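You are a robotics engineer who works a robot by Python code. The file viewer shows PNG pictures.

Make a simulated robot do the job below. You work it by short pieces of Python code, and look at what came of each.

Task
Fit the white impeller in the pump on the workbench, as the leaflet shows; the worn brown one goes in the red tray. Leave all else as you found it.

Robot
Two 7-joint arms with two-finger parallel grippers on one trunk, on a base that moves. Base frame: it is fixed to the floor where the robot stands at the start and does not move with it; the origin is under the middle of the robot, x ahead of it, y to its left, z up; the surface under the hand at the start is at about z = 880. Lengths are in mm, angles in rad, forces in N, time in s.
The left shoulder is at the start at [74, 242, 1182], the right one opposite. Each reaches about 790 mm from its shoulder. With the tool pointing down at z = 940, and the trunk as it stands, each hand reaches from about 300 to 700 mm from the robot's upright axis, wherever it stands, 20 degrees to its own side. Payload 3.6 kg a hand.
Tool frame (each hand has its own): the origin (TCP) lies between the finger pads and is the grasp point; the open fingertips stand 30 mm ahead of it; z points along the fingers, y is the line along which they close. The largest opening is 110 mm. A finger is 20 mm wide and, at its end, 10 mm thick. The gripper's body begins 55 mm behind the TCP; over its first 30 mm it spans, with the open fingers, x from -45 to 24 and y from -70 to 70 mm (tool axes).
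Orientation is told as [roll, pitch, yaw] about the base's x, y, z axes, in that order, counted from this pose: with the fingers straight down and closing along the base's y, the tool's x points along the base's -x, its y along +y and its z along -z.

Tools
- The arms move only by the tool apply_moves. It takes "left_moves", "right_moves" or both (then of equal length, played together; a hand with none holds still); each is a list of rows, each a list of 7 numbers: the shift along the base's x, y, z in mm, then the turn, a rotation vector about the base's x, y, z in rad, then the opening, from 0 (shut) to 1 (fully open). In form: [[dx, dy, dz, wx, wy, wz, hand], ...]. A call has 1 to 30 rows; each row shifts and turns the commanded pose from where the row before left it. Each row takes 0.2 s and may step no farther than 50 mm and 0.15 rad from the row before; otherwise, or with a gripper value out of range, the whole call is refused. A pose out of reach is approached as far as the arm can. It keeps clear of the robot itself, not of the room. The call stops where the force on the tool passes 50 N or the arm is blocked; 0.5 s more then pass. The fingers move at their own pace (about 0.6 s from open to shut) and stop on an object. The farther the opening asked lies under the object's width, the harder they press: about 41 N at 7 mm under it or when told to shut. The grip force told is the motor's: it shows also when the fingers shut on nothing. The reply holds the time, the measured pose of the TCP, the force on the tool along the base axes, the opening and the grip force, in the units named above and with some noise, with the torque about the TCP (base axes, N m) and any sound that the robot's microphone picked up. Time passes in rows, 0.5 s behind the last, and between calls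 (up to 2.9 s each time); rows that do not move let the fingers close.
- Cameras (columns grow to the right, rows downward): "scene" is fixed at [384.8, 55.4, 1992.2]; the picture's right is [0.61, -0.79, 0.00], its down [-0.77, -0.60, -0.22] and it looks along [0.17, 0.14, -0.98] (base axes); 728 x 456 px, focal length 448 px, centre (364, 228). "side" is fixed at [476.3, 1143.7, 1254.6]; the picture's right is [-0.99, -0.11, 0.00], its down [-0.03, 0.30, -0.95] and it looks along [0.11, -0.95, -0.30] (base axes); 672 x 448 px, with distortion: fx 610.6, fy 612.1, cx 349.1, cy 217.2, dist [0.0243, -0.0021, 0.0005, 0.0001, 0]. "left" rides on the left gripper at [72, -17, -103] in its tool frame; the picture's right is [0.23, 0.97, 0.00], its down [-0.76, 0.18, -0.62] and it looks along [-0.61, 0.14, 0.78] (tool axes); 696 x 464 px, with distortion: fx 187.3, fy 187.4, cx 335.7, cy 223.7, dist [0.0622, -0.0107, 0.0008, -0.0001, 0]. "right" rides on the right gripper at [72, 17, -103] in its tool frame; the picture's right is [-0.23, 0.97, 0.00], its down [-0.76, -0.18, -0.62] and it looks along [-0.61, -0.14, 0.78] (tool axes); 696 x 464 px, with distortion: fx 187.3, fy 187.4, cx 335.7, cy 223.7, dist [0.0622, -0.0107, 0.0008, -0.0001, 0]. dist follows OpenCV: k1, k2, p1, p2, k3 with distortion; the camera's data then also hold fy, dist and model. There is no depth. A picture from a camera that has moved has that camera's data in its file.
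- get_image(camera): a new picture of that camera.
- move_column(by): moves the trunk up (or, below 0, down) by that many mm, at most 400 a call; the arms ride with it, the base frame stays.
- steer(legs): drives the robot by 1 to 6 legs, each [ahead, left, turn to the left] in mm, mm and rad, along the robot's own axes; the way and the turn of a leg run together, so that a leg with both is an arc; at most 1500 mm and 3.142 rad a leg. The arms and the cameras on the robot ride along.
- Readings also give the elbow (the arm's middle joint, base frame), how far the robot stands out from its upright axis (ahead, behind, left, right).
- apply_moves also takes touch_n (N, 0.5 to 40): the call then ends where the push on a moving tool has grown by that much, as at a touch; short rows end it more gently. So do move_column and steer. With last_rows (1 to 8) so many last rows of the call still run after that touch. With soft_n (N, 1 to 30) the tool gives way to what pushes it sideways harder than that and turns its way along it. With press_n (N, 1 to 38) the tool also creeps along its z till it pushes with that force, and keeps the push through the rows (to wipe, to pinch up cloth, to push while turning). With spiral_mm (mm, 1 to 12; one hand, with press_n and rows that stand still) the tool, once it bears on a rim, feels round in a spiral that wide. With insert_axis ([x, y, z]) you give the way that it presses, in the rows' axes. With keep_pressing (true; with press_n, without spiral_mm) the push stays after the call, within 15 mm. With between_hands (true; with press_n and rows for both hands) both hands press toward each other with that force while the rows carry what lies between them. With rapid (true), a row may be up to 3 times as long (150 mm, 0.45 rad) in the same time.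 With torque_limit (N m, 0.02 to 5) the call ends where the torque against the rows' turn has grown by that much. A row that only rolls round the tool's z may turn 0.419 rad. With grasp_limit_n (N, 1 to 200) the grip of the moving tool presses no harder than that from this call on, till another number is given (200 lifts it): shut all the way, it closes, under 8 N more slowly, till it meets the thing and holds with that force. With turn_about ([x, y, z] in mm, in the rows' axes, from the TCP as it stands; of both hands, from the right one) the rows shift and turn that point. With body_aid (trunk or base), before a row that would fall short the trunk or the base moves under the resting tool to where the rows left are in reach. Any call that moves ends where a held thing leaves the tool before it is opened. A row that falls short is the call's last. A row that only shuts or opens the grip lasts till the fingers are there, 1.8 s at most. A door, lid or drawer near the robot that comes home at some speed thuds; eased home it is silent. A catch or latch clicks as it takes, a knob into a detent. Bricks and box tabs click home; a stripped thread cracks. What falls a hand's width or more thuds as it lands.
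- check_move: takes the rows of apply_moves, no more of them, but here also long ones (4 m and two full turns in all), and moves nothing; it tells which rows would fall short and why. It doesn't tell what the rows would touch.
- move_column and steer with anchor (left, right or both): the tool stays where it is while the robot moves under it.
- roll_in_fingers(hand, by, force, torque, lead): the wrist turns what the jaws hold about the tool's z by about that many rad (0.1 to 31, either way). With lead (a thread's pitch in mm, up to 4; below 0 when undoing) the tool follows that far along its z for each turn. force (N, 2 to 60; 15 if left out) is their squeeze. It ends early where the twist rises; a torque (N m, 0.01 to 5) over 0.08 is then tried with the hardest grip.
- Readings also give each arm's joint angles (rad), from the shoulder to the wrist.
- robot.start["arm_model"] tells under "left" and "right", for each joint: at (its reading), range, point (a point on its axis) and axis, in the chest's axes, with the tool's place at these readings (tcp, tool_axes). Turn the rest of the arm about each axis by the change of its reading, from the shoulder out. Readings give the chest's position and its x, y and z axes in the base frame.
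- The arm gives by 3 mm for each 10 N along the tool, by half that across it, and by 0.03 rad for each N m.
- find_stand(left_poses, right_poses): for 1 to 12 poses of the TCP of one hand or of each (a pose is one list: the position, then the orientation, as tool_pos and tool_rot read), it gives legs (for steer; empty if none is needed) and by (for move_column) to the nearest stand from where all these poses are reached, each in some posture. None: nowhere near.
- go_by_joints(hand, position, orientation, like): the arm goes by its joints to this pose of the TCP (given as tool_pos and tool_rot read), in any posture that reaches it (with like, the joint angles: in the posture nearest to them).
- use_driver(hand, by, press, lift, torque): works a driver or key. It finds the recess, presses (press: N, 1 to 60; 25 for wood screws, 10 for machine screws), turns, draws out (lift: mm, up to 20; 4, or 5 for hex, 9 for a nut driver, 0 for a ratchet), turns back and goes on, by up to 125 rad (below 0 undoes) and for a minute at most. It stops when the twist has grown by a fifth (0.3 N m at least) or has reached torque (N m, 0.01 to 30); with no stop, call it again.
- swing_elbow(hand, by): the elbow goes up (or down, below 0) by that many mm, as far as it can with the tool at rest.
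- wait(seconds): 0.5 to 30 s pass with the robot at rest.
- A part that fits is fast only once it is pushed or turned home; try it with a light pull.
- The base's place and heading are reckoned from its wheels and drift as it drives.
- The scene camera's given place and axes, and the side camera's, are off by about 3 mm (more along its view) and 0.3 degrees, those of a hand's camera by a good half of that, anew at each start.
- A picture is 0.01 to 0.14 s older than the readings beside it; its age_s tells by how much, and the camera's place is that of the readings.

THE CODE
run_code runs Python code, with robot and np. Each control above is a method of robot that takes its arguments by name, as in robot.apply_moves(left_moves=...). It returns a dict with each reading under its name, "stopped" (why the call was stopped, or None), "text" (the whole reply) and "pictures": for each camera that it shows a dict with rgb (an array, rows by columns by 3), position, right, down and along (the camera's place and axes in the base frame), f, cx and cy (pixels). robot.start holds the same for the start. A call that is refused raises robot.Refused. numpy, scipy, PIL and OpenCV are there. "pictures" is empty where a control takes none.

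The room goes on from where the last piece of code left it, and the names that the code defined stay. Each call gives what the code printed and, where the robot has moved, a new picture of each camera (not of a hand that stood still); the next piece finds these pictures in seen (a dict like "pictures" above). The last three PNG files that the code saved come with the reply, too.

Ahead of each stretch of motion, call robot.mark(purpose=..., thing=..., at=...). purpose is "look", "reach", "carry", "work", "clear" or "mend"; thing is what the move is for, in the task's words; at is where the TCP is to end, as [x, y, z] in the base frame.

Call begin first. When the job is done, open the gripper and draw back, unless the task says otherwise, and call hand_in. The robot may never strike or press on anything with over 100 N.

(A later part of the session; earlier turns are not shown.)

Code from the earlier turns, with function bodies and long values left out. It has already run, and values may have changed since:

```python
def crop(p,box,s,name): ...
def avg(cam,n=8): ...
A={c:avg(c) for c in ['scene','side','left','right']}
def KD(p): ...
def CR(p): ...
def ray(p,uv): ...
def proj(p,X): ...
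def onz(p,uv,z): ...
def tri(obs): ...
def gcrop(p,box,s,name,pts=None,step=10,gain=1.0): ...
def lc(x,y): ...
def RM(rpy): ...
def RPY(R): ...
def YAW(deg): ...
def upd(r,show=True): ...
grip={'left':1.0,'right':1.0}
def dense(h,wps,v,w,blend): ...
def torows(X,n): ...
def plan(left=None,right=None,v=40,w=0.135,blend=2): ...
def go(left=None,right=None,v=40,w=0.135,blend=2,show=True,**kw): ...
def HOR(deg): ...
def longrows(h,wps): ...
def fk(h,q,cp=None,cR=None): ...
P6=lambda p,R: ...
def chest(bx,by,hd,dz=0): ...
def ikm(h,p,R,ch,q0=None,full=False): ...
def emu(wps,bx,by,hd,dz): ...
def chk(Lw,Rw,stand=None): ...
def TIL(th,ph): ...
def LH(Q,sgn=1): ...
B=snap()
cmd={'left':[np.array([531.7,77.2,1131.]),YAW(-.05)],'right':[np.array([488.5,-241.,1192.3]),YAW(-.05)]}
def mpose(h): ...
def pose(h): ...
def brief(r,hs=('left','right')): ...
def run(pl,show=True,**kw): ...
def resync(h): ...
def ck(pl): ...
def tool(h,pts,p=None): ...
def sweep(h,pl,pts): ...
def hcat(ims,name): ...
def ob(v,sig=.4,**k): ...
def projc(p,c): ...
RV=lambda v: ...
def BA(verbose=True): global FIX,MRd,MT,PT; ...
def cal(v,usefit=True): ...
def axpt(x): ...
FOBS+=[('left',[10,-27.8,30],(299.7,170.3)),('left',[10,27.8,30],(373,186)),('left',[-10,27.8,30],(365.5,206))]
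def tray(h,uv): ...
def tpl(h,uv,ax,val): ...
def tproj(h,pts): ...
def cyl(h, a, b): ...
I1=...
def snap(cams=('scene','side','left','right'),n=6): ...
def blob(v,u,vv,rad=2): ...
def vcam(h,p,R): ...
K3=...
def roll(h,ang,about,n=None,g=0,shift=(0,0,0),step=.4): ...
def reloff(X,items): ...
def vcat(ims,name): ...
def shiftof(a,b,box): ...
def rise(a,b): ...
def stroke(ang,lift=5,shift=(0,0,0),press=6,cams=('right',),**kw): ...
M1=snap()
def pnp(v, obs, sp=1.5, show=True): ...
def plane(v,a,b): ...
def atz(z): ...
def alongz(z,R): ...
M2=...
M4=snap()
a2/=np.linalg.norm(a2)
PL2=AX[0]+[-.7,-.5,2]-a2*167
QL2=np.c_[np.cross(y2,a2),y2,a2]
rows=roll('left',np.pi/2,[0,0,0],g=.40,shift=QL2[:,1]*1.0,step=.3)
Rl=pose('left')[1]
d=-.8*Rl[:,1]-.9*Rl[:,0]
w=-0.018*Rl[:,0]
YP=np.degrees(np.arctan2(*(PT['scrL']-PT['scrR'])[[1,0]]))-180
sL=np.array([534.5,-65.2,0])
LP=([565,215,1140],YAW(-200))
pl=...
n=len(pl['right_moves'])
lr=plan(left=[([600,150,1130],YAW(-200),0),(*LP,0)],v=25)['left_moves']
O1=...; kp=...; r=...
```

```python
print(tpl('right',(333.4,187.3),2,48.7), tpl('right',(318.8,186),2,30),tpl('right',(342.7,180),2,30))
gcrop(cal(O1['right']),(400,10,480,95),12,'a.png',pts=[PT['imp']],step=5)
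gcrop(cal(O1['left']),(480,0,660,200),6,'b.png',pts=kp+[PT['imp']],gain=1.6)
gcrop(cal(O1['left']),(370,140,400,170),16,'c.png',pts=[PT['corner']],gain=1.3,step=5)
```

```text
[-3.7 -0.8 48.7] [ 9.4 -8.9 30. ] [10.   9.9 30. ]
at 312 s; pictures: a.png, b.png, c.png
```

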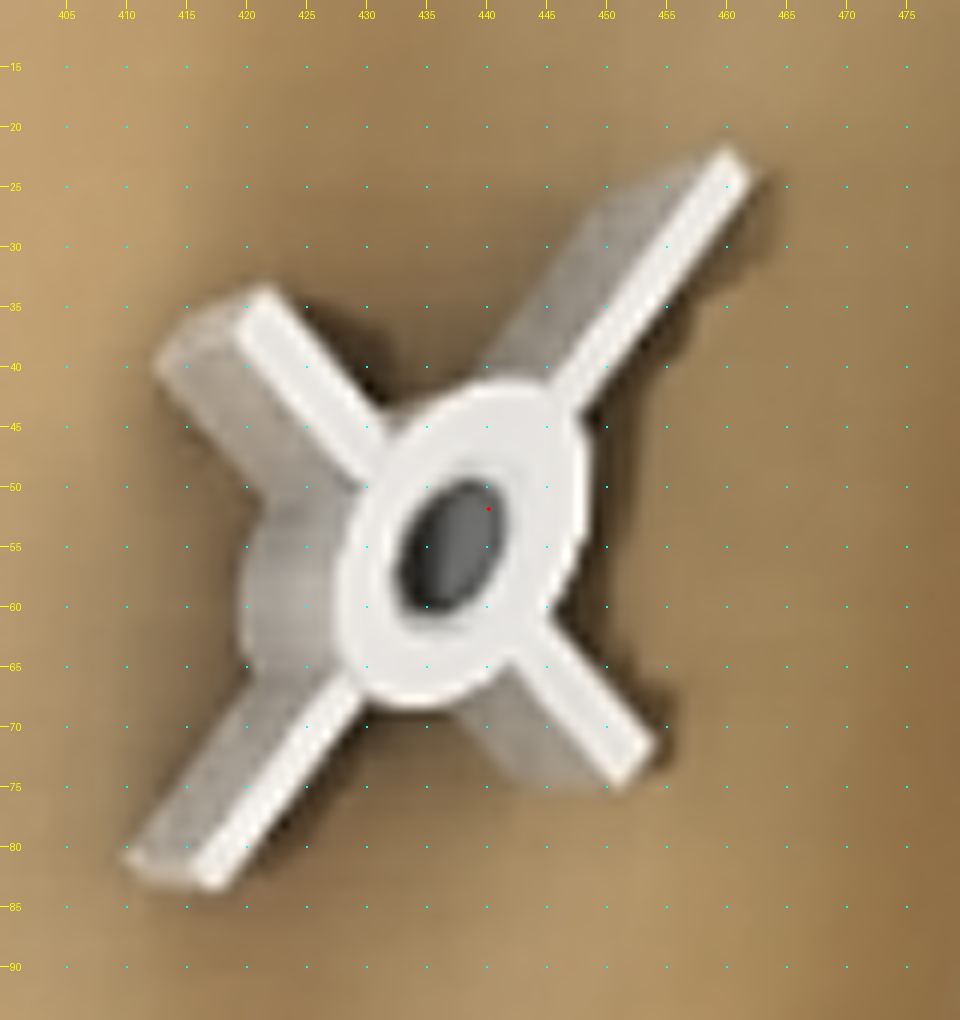

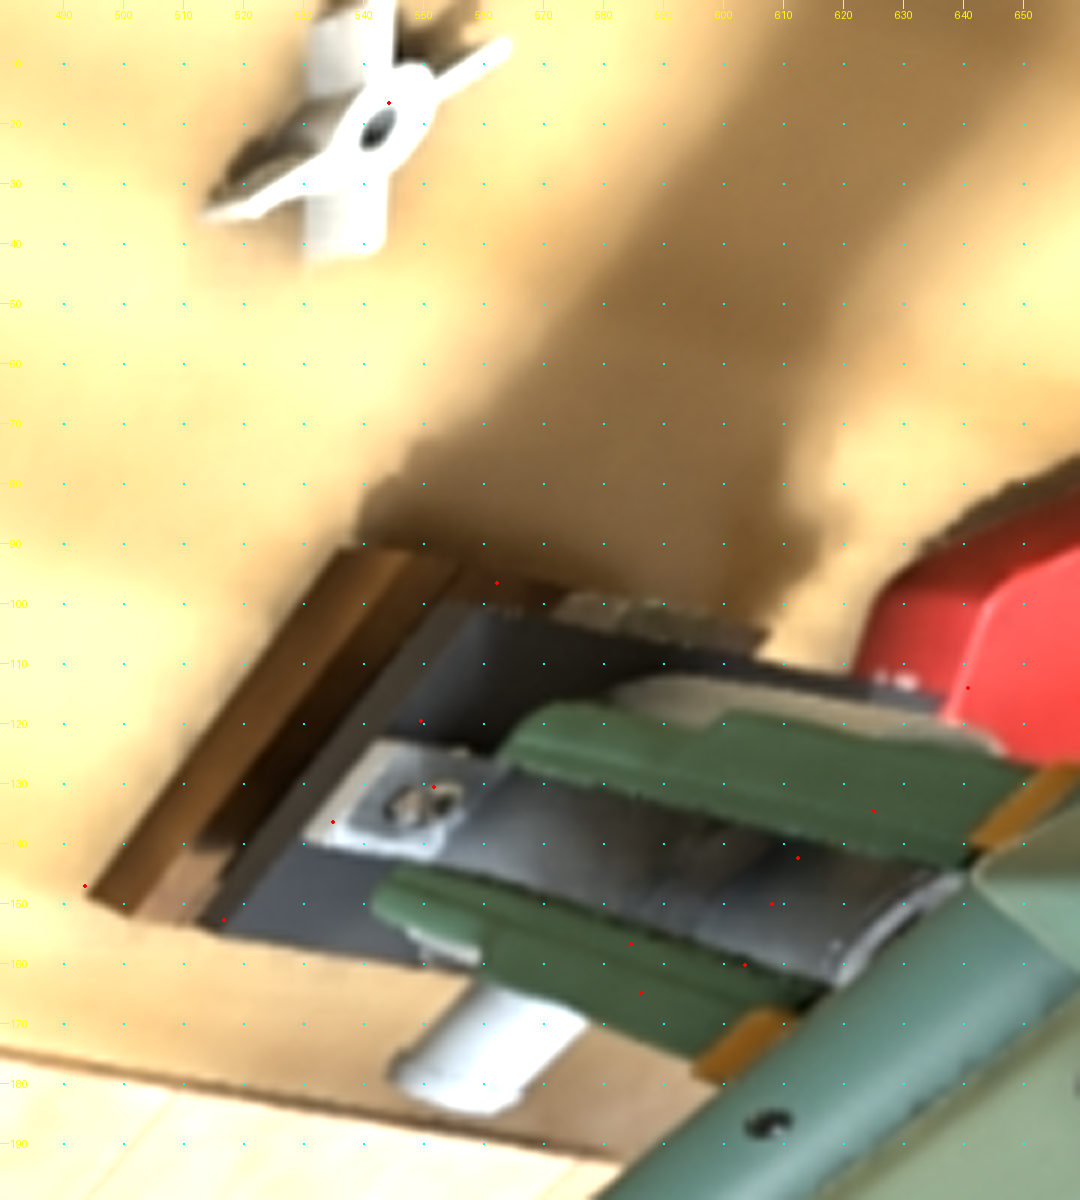

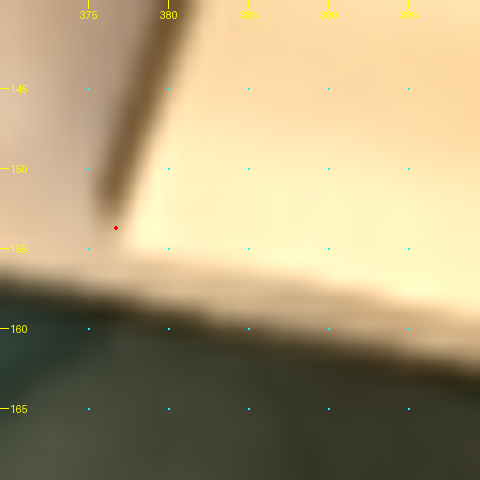

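```python
ob(O1['right'],imp=(437.7,55),nFLb=(300.3,165.8),qFL=(294.4,179),qBL=(367.8,162),fLF=(318.4,175.6),fLB=(341,170.5),sL2=(333.4,187.3))
ob(O1['left'],sig=.6,imp=(543,20.8),nFLb=(493.6,148.8),corner=(377.2,154.7),qFL=(516,155),qBL=(560,102),sL2=(552,133.5))
ob(M2['right'],qFR=(284.3,42.7),fRF=(302.3,84),fRB=(311.4,105),fLF=(457.6,25.3),fLB=(446,57.3),sL2=(436.7,57.7),qBL=(435,80.8),qBR=(317.3,119))
ob(M4['right'],fRF=(286.3,61.6),fRB=(298.8,88.2),sR2=(306.8,80.7),qBR=(307,105.5))
ob(M1['right'],sig=.6,qFR=(612.5,53.3),qBR=(561,160.3),fRF=(603.5,99.3),fRB=(588.5,131.3),sR2=(625.5,113))
ob(M1['left'],sig=.5,qFR=(330.7,108.3),qFL=(410.3,127.8),qBL=(390.6,175.5),fRF=(327.9,130.7),fRB=(325,146.7),fLF=(403.4,147),fLB=(397.7,161.6),sL2=(395,155.3))
FOBS+=[('right',[10,-9,30],(318.8,186)),('right',[10,9,30],(342.7,180))]
BA(); print(MT)
print(tpl('right',(333.4,187.3),2,48.7), tpl('right',(318.8,186),2,30),tpl('right',(342.7,180),2,30))
```

```text
scene [ 0.5 -0.5 -2.2  1.7 -2.5 -2.7]
side [-0.5 -1.3 -0.1  5.8 -2.1  0. ]
left [-1.8  1.1 -0.4  0.9 -2.6 -1.2]
right [ 0.9  2.3  0.5  0.1 -3.9  2.6]
 view right [ 1.  -0.1  0.5  1.  -0.6  1.6]
 view left [ 0.6  0.3 -0.   0.9 -0.4  0.8]
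 view right [ 0.   0.1  0.2  0.5 -1.1  1.1]
 view left [ 0.2 -0.9  0.1  1.4  0.9 -0.5]
 view right [-0.7  0.4 -0.8  0.7 -2.  -1.1]
 view left [-1.2 -1.5  0.   3.1 -0.2 -1.2]
 view right [-0.4 -1.   1.   1.8 -0.9  1.3]
 view left [-0.2  0.  -0.9  3.2  2.   1.2]
 view right [-0.  -0.5  0.2  0.8 -0.  -1.6]
 view left [ 0.4  0.2  0.7 -0.1  0.2  2. ]
 view right [-2.9 -0.   0.7 -3.1  2.6 -0.4]
 view right [-0.9 -0.2  0.4 -2.2  2.   4. ]
 view right [-0.2 -0.3  1.1  0.8 -0.4  0.6]
 view left [ 0.9  1.   0.   0.6 -2.2  2.1]
corner [512.  146.5 898.6]
eLB [547.1 -58.9 960.4]
eLF [527.6 -53.2 959.2]
eRB [ 515.1 -161.9  961.1]
eRF [ 495.7 -156.2  960.7]
fLB [546.2 -57.3 959.7]
fLF [527.1 -51.7 959.9]
fRB [ 517.  -160.8  960.7]
fRF [ 498.2 -155.6  960.3]
holeL [ 462.3 -195.8  907.2]
holeR [ 451.8 -229.9  907. ]
imp [645.9 -32.7 917.5]
nFLb [496.5 -50.5 899.5]
pBL [570.  -64.5 954.7]
pBR [ 536.9 -169.6  955.2]
pFL [505.5 -44.7 954.2]
pFR [ 472.9 -149.9  954.4]
qBL [568.4 -63.8 955.3]
qBR [ 539.5 -168.9  954.1]
qFL [504.2 -45.  953.6]
qFR [ 474.6 -150.5  954.3]
sL2 [534.3 -64.8 966.8]
sR2 [ 509.7 -149.3  967.7]
scrL [534.  -65.5 964.1]
scrR [ 507.8 -149.4  964.5]
tip [511.3 107.9 906.2]
top [ 521.2 -107.  1026.9]
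scene rms 0.33 []
side rms 0.43 []
right rms 0.39 []
left rms 0.33 []
right rms 0.3 []
left rms 0.73 [('pFL', 1.8), ('eLF', 0.9)]
right rms 0.36 []
left rms 0.32 []
right rms 0.35 []
left rms 0.35 []
right rms 0.39 []
left rms 0.44 []
right rms 0.23 []
right rms 0.22 []
right rms 0.23 []
left rms 0.56 []
{'left': array([  70.21178455,  -15.86821755, -103.39191553]), 'right': array([  72.88327957,   19.27920828, -102.49781607])}
[-3.8 -1.  48.7] [ 9.4 -9.3 30. ] [10.   9.8 30. ]
at 312 s; pictures: none, as the robot has not moved
```

```python
p0,Rr=pose('right'); d=Rr@[-2.3,-.9,0]
rows=[[d[0]/2,d[1]/2,-5,0,0,0,.125],[d[0]/2,d[1]/2,-5,0,0,0,.125],[0,0,-5,0,0,0,.125],[0,0,-3,0,0,0,.125]]+[[0,0,-1.2,0,0,0,.125]]*8
r=run({'right_moves':[list(map(float,x)) for x in rows]},touch_n=2.5)
cmd['right'][0][2]=r['right_tool_pos'][2]
O2=snap(('right','left'))
print(O2['right']['position'])
hcat([gcrop(O2['right'],(300,165,370,235),12,None,gain=1.8,step=5),gcrop(O2['left'],(510,100,590,170),11,None,gain=1.8)],'a.png')
```

```text
t 314.5 stopped: stopped in row 10 (right hand): the force on the tool changed by as much as was asked; the commanded pose now lies on the row's line, as far along as the tool got
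  left [564.8, 215.0, 1140.9] [-0.003, 0.001, 2.796] dcmd [-0.2  0.   0.9] [ 0.002 -0.002  0.003] F [0.2, -0.8, -0.5] T [-0.01, 0.0, 0.03] open 29.1 41.4 q [1.944, 0.749, -1.403, 1.714, 2.674, -2.368, -1.588]
  right [534.1, -63.4, 992.9] [0.0, 0.003, -1.875] dcmd [0.1 0.7 8.5] [ 0.003 -0.001 -0.001] F [-0.9, 0.4, 1.9] T [-0.02, 0.02, 0.02] open 13.9 0.3 q [1.801, 0.414, -1.67, 1.792, -2.072, 1.792, -0.452]
  > right joints allow a turn about the tool's z of: [3.84, -2.618]
  > stopped in row 10 (right hand): the force on the tool changed by as much as was asked; the commanded pose now lies on the row's line, as far along as the tool got
[ 572.    -1.9 1094.8]
at 315 s; pictures: scene, right, side, a.png
```

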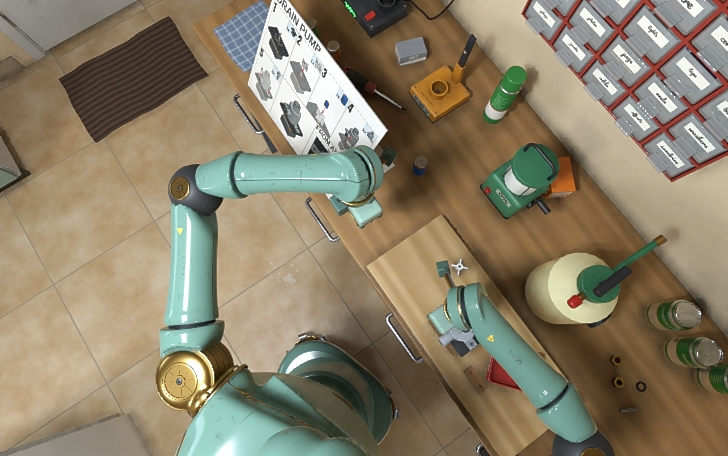

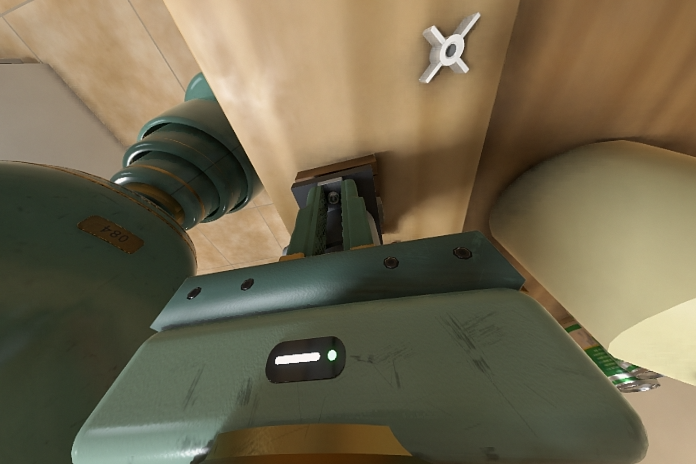

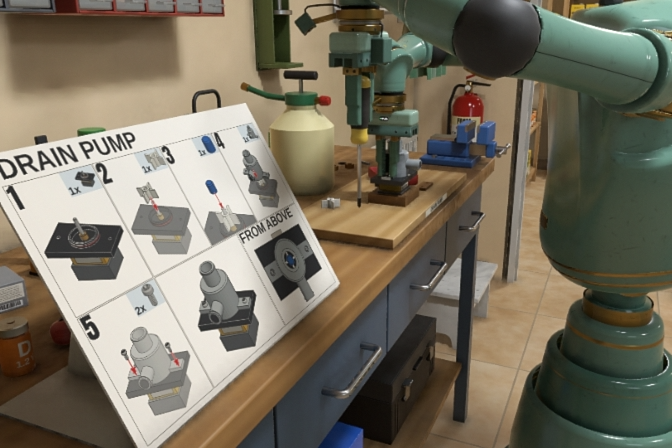

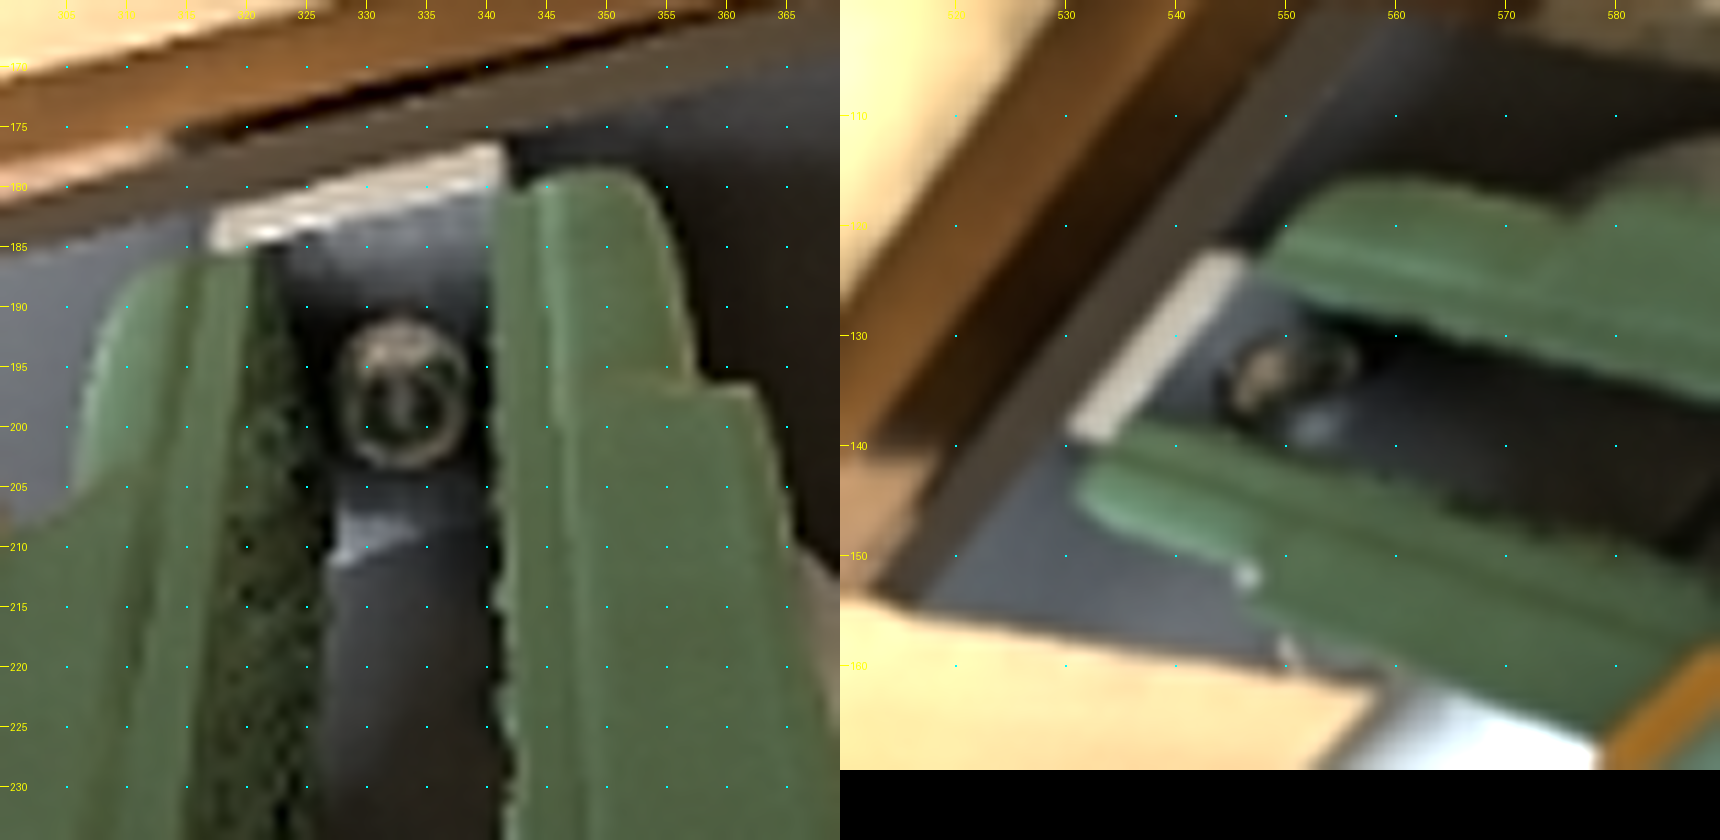

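```python
r=run({'right_moves':[[0,0,1.5,0,0,0,.125],[0]*7,[0]*7]},grasp_limit_n=25); O3=snap(('right','left'),3)
robot.mark(purpose='work',thing='left screw of the pump',at=[534,-64,1005])
r=run({'right_moves':[[0,0,1,0,0,0,0]]*3+[[0,0,3,0,0,0,0]]*3},touch_n=5); O4=snap(('right','left'))
hcat([gcrop(O4['right'],(310,175,360,225),12,None,gain=1.8,step=5),gcrop(O3['left'],(520,110,580,160),10,None,gain=1.8),gcrop(O4['left'],(520,110,580,160),10,None,gain=1.8)],'a.png')
```

```text
t 315.4 stopped: None
  left [564.9, 215.0, 1141.0] [-0.003, 0.001, 2.796] dcmd [-0.1  0.   1. ] [ 0.002 -0.002  0.003] F [-1.0, -1.0, -0.7] T [0.02, 0.01, -0.01] open 29.1 40.5 q [1.944, 0.749, -1.403, 1.714, 2.674, -2.368, -1.588]
  right [534.3, -63.4, 992.5] [-0.001, 0.003, -1.875] dcmd [ 0.3  0.7 -1.9] [ 0.003  0.    -0.001] F [-0.4, 1.0, 0.3] T [0.03, -0.03, -0.02] open 7.8 27.8 q [1.805, 0.412, -1.669, 1.792, -2.068, 1.796, -0.452]
  > left_mean force: [0.14, -0.02, -0.57]
  > right_mean force: [-0.1, 0.32, 0.47]
  > right joints allow a turn about the tool's z of: [3.84, -2.618]
t 317.1 stopped: None
  left [564.9, 215.0, 1140.9] [-0.003, 0.001, 2.796] dcmd [-0.1  0.   0.9] [ 0.002 -0.002  0.003] F [0.1, -0.3, -0.8] T [-0.03, 0.01, 0.05] open 29.1 41.5 q [1.944, 0.749, -1.403, 1.714, 2.674, -2.368, -1.588]
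  right [533.4, -65.4, 1005.5] [-0.001, 0.003, -1.875] dcmd [-0.6 -1.3 -0.9] [ 0.003  0.    -0.001] F [0.4, -0.7, -0.3] T [0.02, 0.01, -0.04] open 7.8 28.1 q [1.827, 0.415, -1.66, 1.798, -2.053, 1.813, -0.461]
  > right joints allow a turn about the tool's z of: [3.84, -2.618]
at 317 s; pictures: scene, right, side, a.png
```

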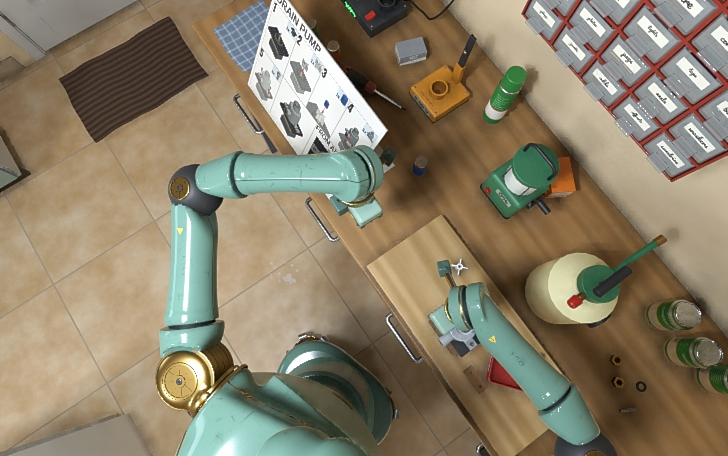

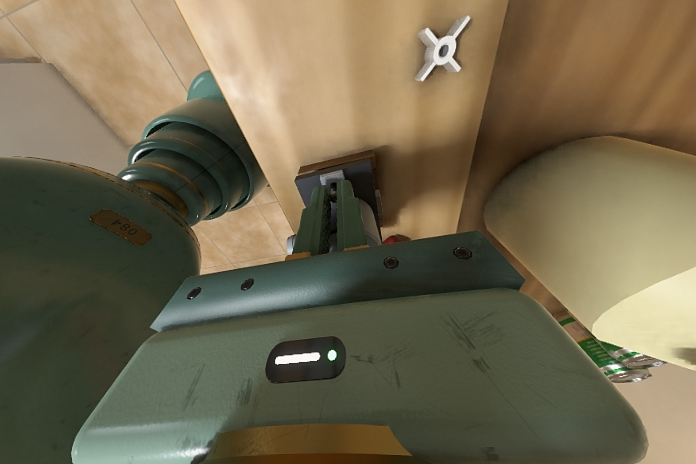

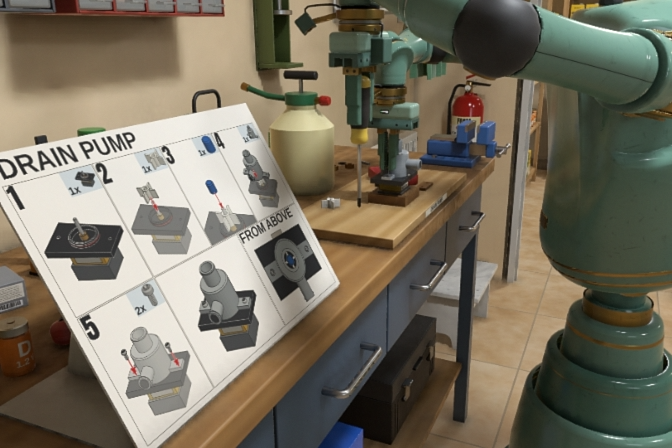

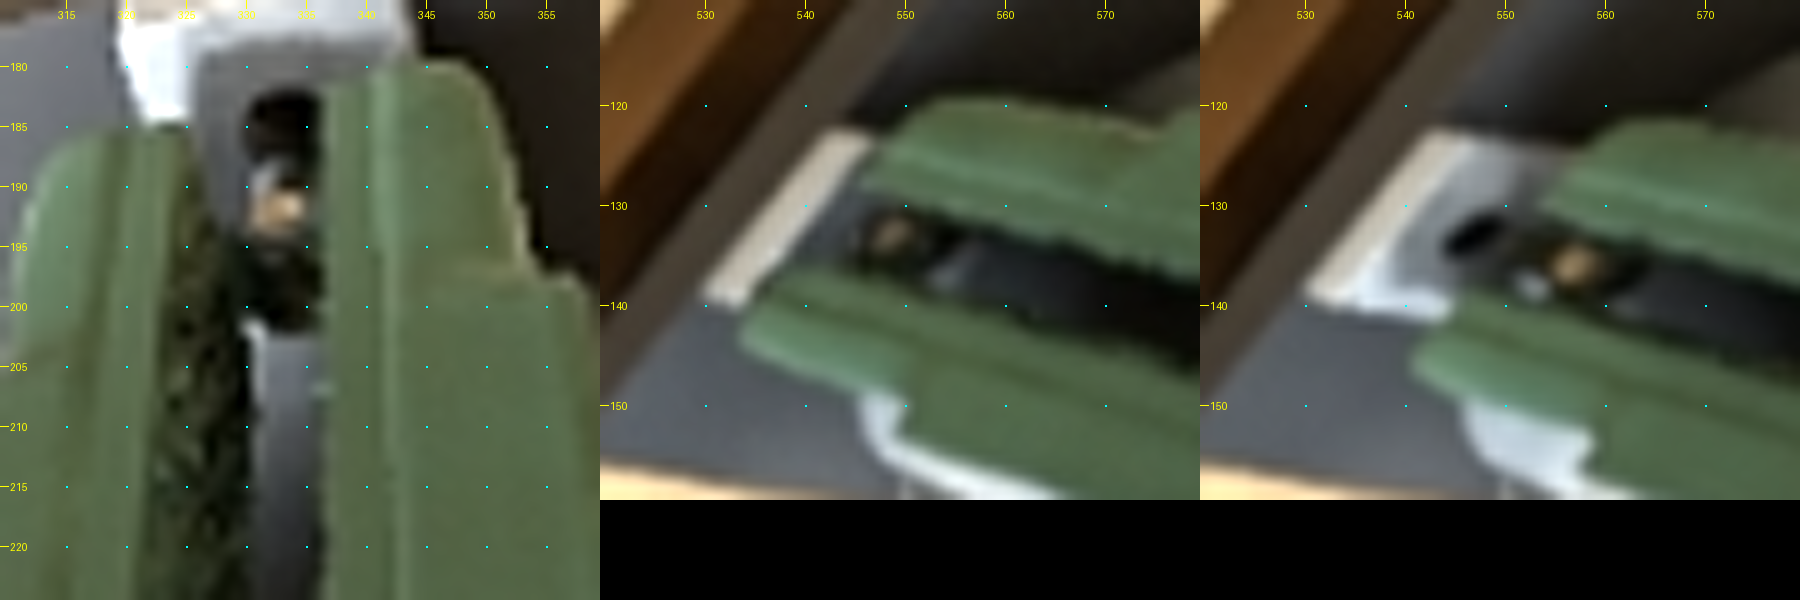

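```python
print(tri([(cal(K3['right']),(443.5,124.5)),(cal(A['scene']),(487.6,378.5)),(cal(I1['left']),(210,88.8)),(cal(B['right']),(336.5,115.5))]))
for uv in[(436,129),(440,124),(444,122.5),(448,125),(455,133)]: print(onz(cal(K3['right']),uv,922).round(1),np.linalg.norm(onz(cal(K3['right']),uv,922)[:2]-PT['holeR'][:2]).round(1))
for uv in[(430.2,96.5),(437.6,92),(432.5,98.6),(435.3,90.1)]: print(onz(cal(K3['right']),uv,907).round(1))
print(tpl('right',(152,327),0,24),tpl('right',(525,282),0,24),tpl('right',(80,430),0,24),tpl('right',(645,420),0,24))
```

```text
(array([ 473.6, -233. ,  925.2]), [0.3, 2.5, 1.6, 0.8])
[ 475.  -238.6  922. ] 24.8
[ 472.7 -234.8  922. ] 21.5
[ 473.4 -231.6  922. ] 21.7
[ 477.4 -229.   922. ] 25.6
[ 487.7 -224.9  922. ] 36.3
[ 451.7 -232.9  907. ]
[ 451.9 -226.7  907. ]
[ 454.4 -231.5  907. ]
[ 449.4 -228.1  907. ]
[ 24.  -51.3 -74.3] [ 24.   53.5 -74.8] [ 24.  -50.2 -95.7] [ 24.   52.9 -97.2]
at 317 s; pictures: none, as the robot has not moved
```

```python
hR=PT['holeR'].copy(); hL=PT['holeL'].copy()
p0=pose('right')[0]
pl=plan(right=[(p0+[2,4,35],None,0),(p0+[-5,0,72],YAW(-100),0),([468,-185,1075],YAW(-50),0),([*hR[:2],1010],YAW(-20),0),([*hR[:2],952],None,0)],v=35,w=.14,blend=2)
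print(sweep('right',pl,[[0,0,37]]))
if ck(pl):
    robot.mark(purpose='carry',thing='left screw of the pump',at=[452,-230,938])
    r=run(pl); O5=snap(('right','side'))
    gcrop(cal(O5['right']),(295,155,405,225),13,'a.png',gain=1.6,step=5,pts=[hR,hL])
```

```text
[[ 534  -63  978]
 [ 534  -62 1003]
 [ 529  -66 1030]
 [ 521  -80 1041]
 [ 511  -99 1040]
 [ 502 -118 1040]
 [ 492 -137 1039]
 [ 482 -156 1039]
 [ 473 -175 1037]
 [ 466 -191 1028]
 [ 462 -203 1012]
 [ 457 -215  995]
 [ 454 -225  976]
 [ 452 -230  949]
 [ 452 -230  924]
 [ 452 -230  915]]
16 every row is in reach
t 320.7 stopped: None
  left [564.8, 215.0, 1141.1] [-0.003, 0.001, 2.796] dcmd [-0.2  0.   1.1] [ 0.002 -0.002  0.003] F [-0.8, -0.8, -1.1] T [-0.02, 0.0, 0.02] open 29.1 41.2 q [1.944, 0.749, -1.403, 1.714, 2.674, -2.368, -1.588]
  right [450.8, -231.6, 951.4] [-0.002, 0.007, -0.346] dcmd [-1.  -1.7 -0.6] [0.001 0.007 0.003] F [0.1, 0.8, 0.1] T [0.01, 0.03, 0.01] open 7.8 27.7 q [1.894, 1.005, -1.925, 2.286, -2.114, 1.618, -2.011]
  > right joints allow a turn about the tool's z of: [5.585, -1.047]
at 321 s; pictures: scene, right, side, a.png
```

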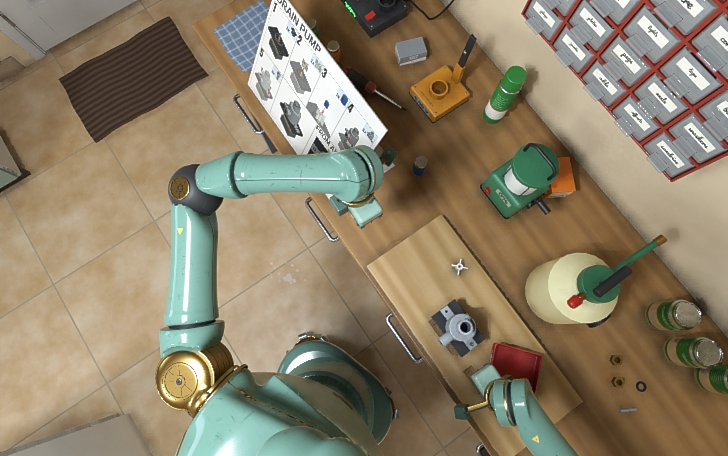

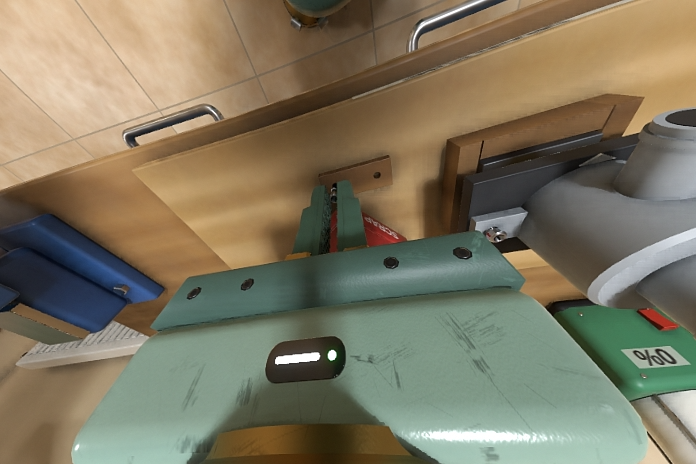

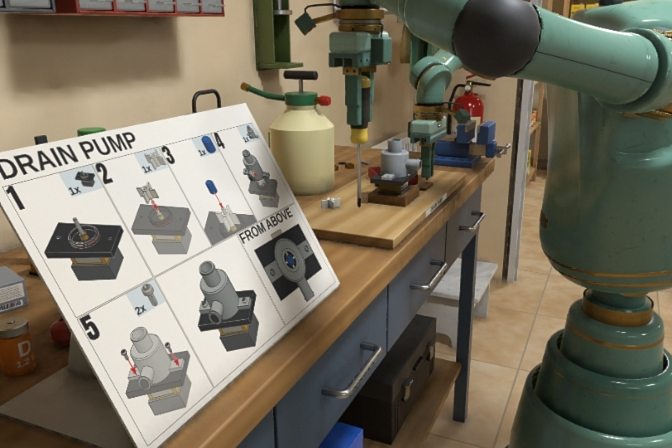

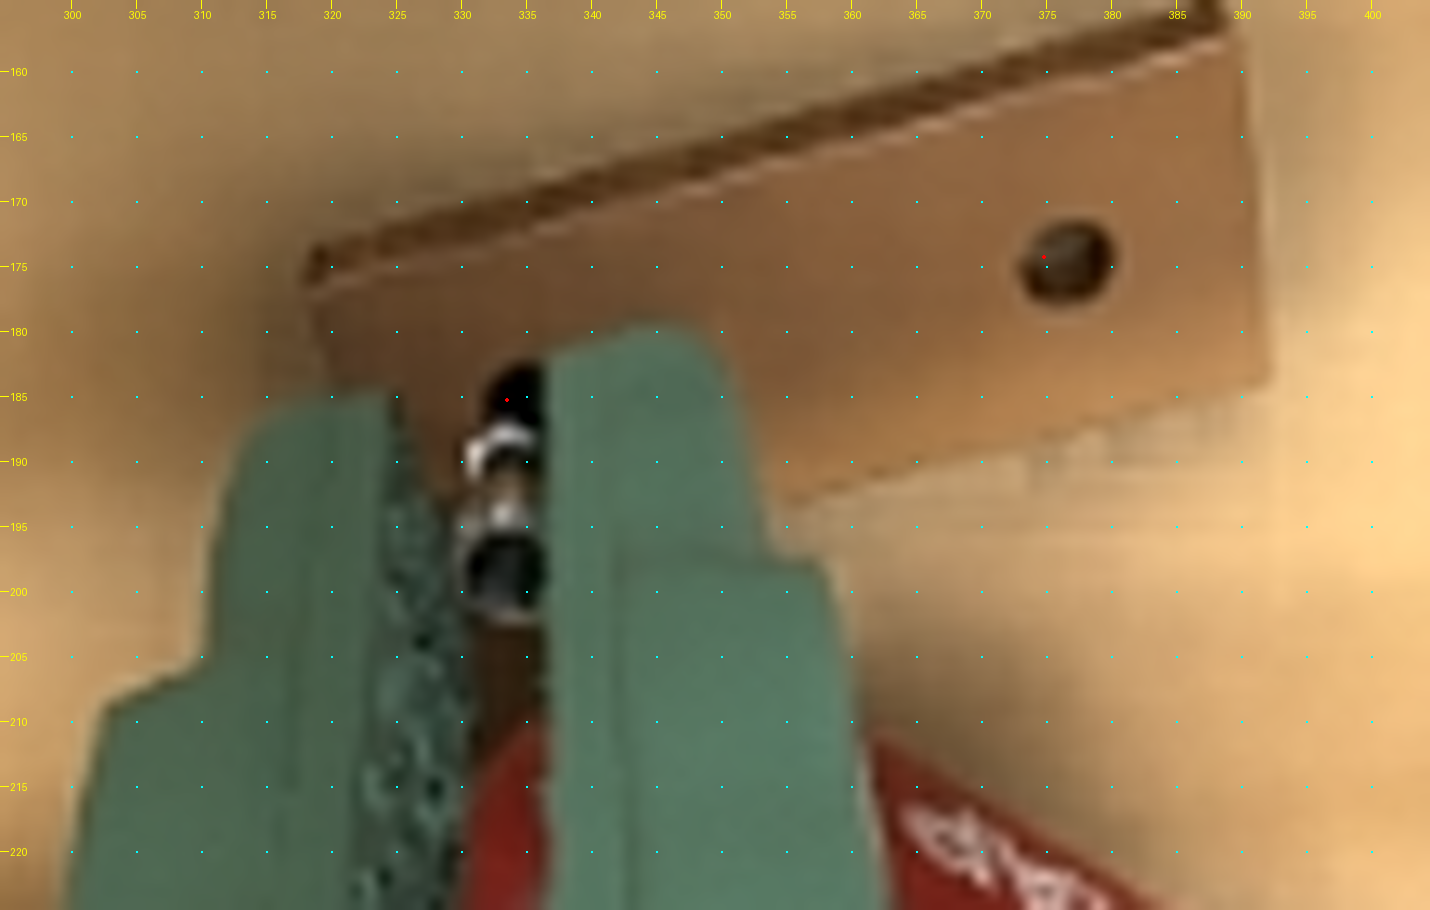

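```python
h=tpl('right',(335.2,185.7),2,44); e=tpl('right',(333,189.6),2,35.7); hd=tpl('right',(333.7,197.7),2,24.6); print(h,e,hd)
p0,Rr=pose('right'); d=Rr@np.r_[(h-(e+hd)/2)[:2],0]; print(d)
rows=[[d[0],d[1],-3,0,0,0,0],[0,0,-2,0,0,0,0]]+[[0,0,-1.5,0,0,0,0]]*8
r=run({'right_moves':[list(map(float,x)) for x in rows]},touch_n=2.5)
cmd['right'][0][2]=r['right_tool_pos'][2]
O6=snap(('right','side')); print(O6['right']['position'])
hcat([gcrop(O6['right'],(305,165,395,220),12,None,gain=1.8,step=5),gcrop(O6['side'],(410,160,445,200),16,None,gain=1.4)],'a.png')
```

```text
[-0.3  1.5 44. ] [ 0.9 -0.1 35.7] [-0.3  0.3 24.6]
[1.04264377e+00 1.11035758e+00 3.86687926e-16]
t 323.0 stopped: stopped in row 9 (right hand): the force on the tool changed by as much as was asked; the commanded pose now lies on the row's line, as far along as the tool got
  left [564.5, 215.0, 1141.0] [-0.003, 0.001, 2.796] dcmd [-0.5  0.   1. ] [ 0.002 -0.002  0.003] F [1.4, -0.8, -0.7] T [-0.03, 0.02, -0.03] open 29.1 41.0 q [1.944, 0.749, -1.403, 1.714, 2.674, -2.368, -1.588]
  right [452.9, -229.6, 938.5] [-0.002, 0.007, -0.346] dcmd [ 0.1 -0.8  3.5] [0.001 0.007 0.003] F [-1.2, -0.6, 1.6] T [-0.01, 0.03, 0.0] open 7.8 27.4 q [1.862, 0.993, -1.936, 2.272, -2.136, 1.592, -1.995]
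  > right joints allow a turn about the tool's z of: [5.585, -1.047]
  > stopped in row 9 (right hand): the force on the tool changed by as much as was asked; the commanded pose now lies on the row's line, as far along as the tool got
[ 390.  -189.1 1043.7]
at 323 s; pictures: scene, right, side, a.png
```

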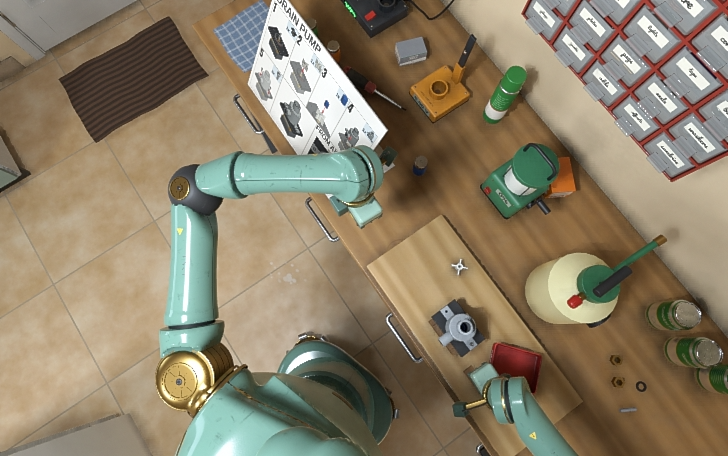

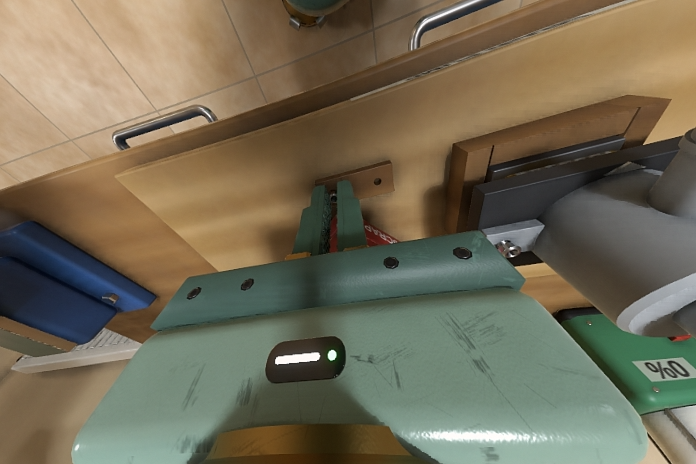

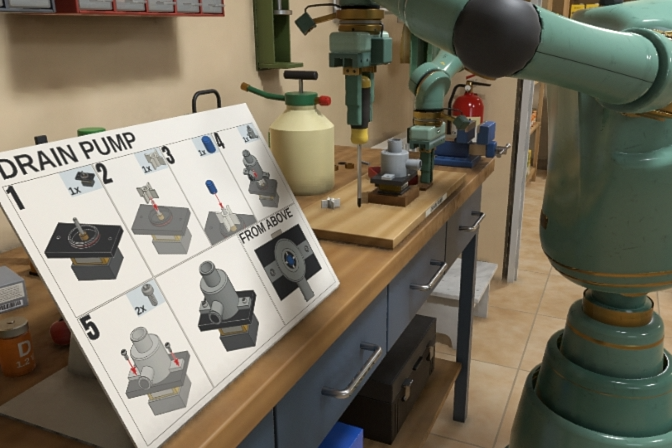

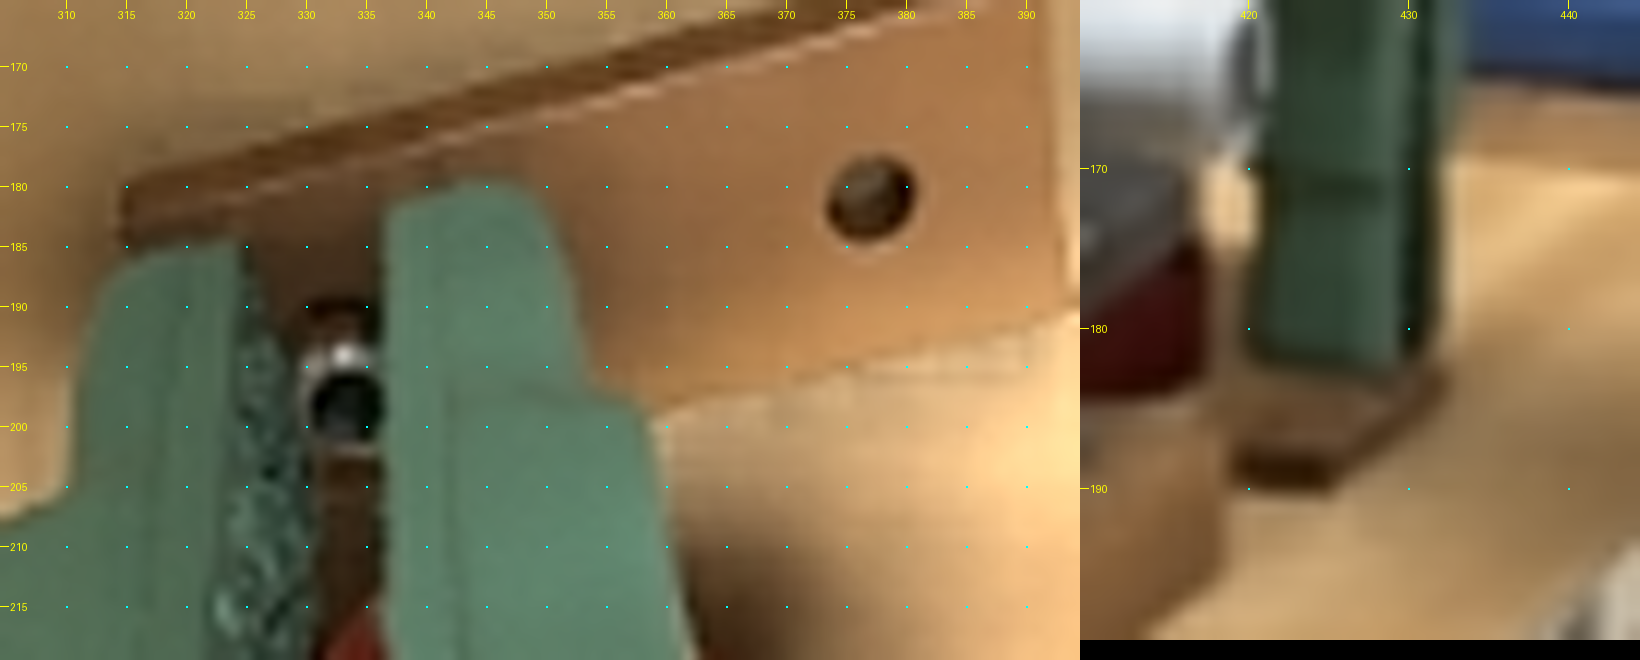

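```python
p0,Rr=pose('right'); HOLD_R=(p0.copy(),Rr.copy())
robot.mark(purpose='clear',thing='left screw of the pump',at=list(map(float,p0+[0,0,14])))
r=run({'right_moves':[[0,0,.3,0,0,0,.14],[0,0,0,0,0,0,.14],[0,0,5,0,0,0,.14],[0,0,9,0,0,0,.14]]}); O7=snap(('right',))
gcrop(O7['right'],(305,165,395,220),12,'a.png',gain=1.6,step=5)
sR=PT['sR2'].copy(); tv=np.array([np.cos(np.radians(YP+181)),np.sin(np.radians(YP+181)),0])
YP2=YP+1.2
q=np.r_[sR[:2],0]-2*tv
pl=plan(right=[([*hR[:2],1000],None,.14),(q+[-12,-25,1045],YAW(-85),.14),(q+[0,0,1035],YAW(YP2),.14),(q+[0,0,1008],None,.14)],v=30,w=.14,blend=2)
print(sweep('right',pl,[[0,0,30],[72,19,-103]]))
if ck(pl):
    robot.mark(purpose='reach',thing='right screw of the pump',at=[509.7,-149.3,993])
    r=run(pl); O8=snap()
    kp=[PT[k] for k in('sR2','qFL','qFR','qBL','qBR','fLF','fLB','fRF','fRB','holeL','holeR','nFLb','top')]
    gcrop(cal(O8['right']),(210,0,400,230),5,'b.png',gain=1.3,pts=kp)
```

```text
t 324.4 stopped: None
  left [564.7, 214.9, 1141.1] [-0.003, 0.001, 2.796] dcmd [-0.3 -0.1  1.1] [ 0.002 -0.002  0.003] F [-0.2, -0.3, -1.4] T [-0.04, 0.01, 0.01] open 29.1 40.9 q [1.944, 0.749, -1.403, 1.714, 2.674, -2.368, -1.588]
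  right [452.2, -230.1, 952.9] [0.0, 0.007, -0.346] dcmd [-0.6 -1.3  0.1] [0.002 0.007 0.003] F [0.5, 0.4, -0.6] T [-0.01, -0.01, 0.0] open 16.1 0.0 q [1.894, 1.0, -1.918, 2.283, -2.11, 1.621, -2.012]
  > right joints allow a turn about the tool's z of: [5.585, -1.047]
[[ 453 -229  930  391 -186 1063]
 [ 452 -229  950  391 -187 1083]
 [ 454 -227  969  396 -181 1102]
 [ 459 -222  977  406 -169 1110]
 [ 464 -215  982  418 -157 1115]
 [ 469 -209  987  432 -145 1120]
 [ 475 -203  993  446 -134 1126]
 [ 480 -197  998  461 -125 1131]
 [ 485 -190 1003  476 -117 1136]
 [ 491 -184 1008  491 -110 1141]
 [ 496 -177 1012  506 -104 1145]
 [ 500 -169 1012  520  -98 1145]
 [ 505 -161 1009  534  -92 1142]
 [ 508 -154  999  544  -89 1132]
 [ 509 -151  985  547  -87 1118]
 [ 509 -151  978  548  -87 1111]]
16 every row is in reach
t 328.0 stopped: None
  left [564.9, 214.9, 1141.0] [-0.003, 0.001, 2.796] dcmd [-0.1 -0.1  1. ] [ 0.002 -0.002  0.003] F [-0.6, -0.1, -0.9] T [0.01, 0.03, -0.02] open 29.1 41.6 q [1.944, 0.749, -1.403, 1.714, 2.674, -2.368, -1.588]
  right [508.6, -151.1, 1008.6] [-0.003, 0.0, -1.848] dcmd [-0.6  0.2  0.6] [0.001 0.003 0.005] F [0.4, -0.3, 0.4] T [0.0, 0.01, 0.0] open 16.1 0.0 q [1.831, 0.705, -1.651, 2.021, -2.079, 1.848, -0.571]
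  > right joints allow a turn about the tool's z of: [4.014, -2.443]
at 328 s; pictures: scene, right, side, a.png, b.png
```

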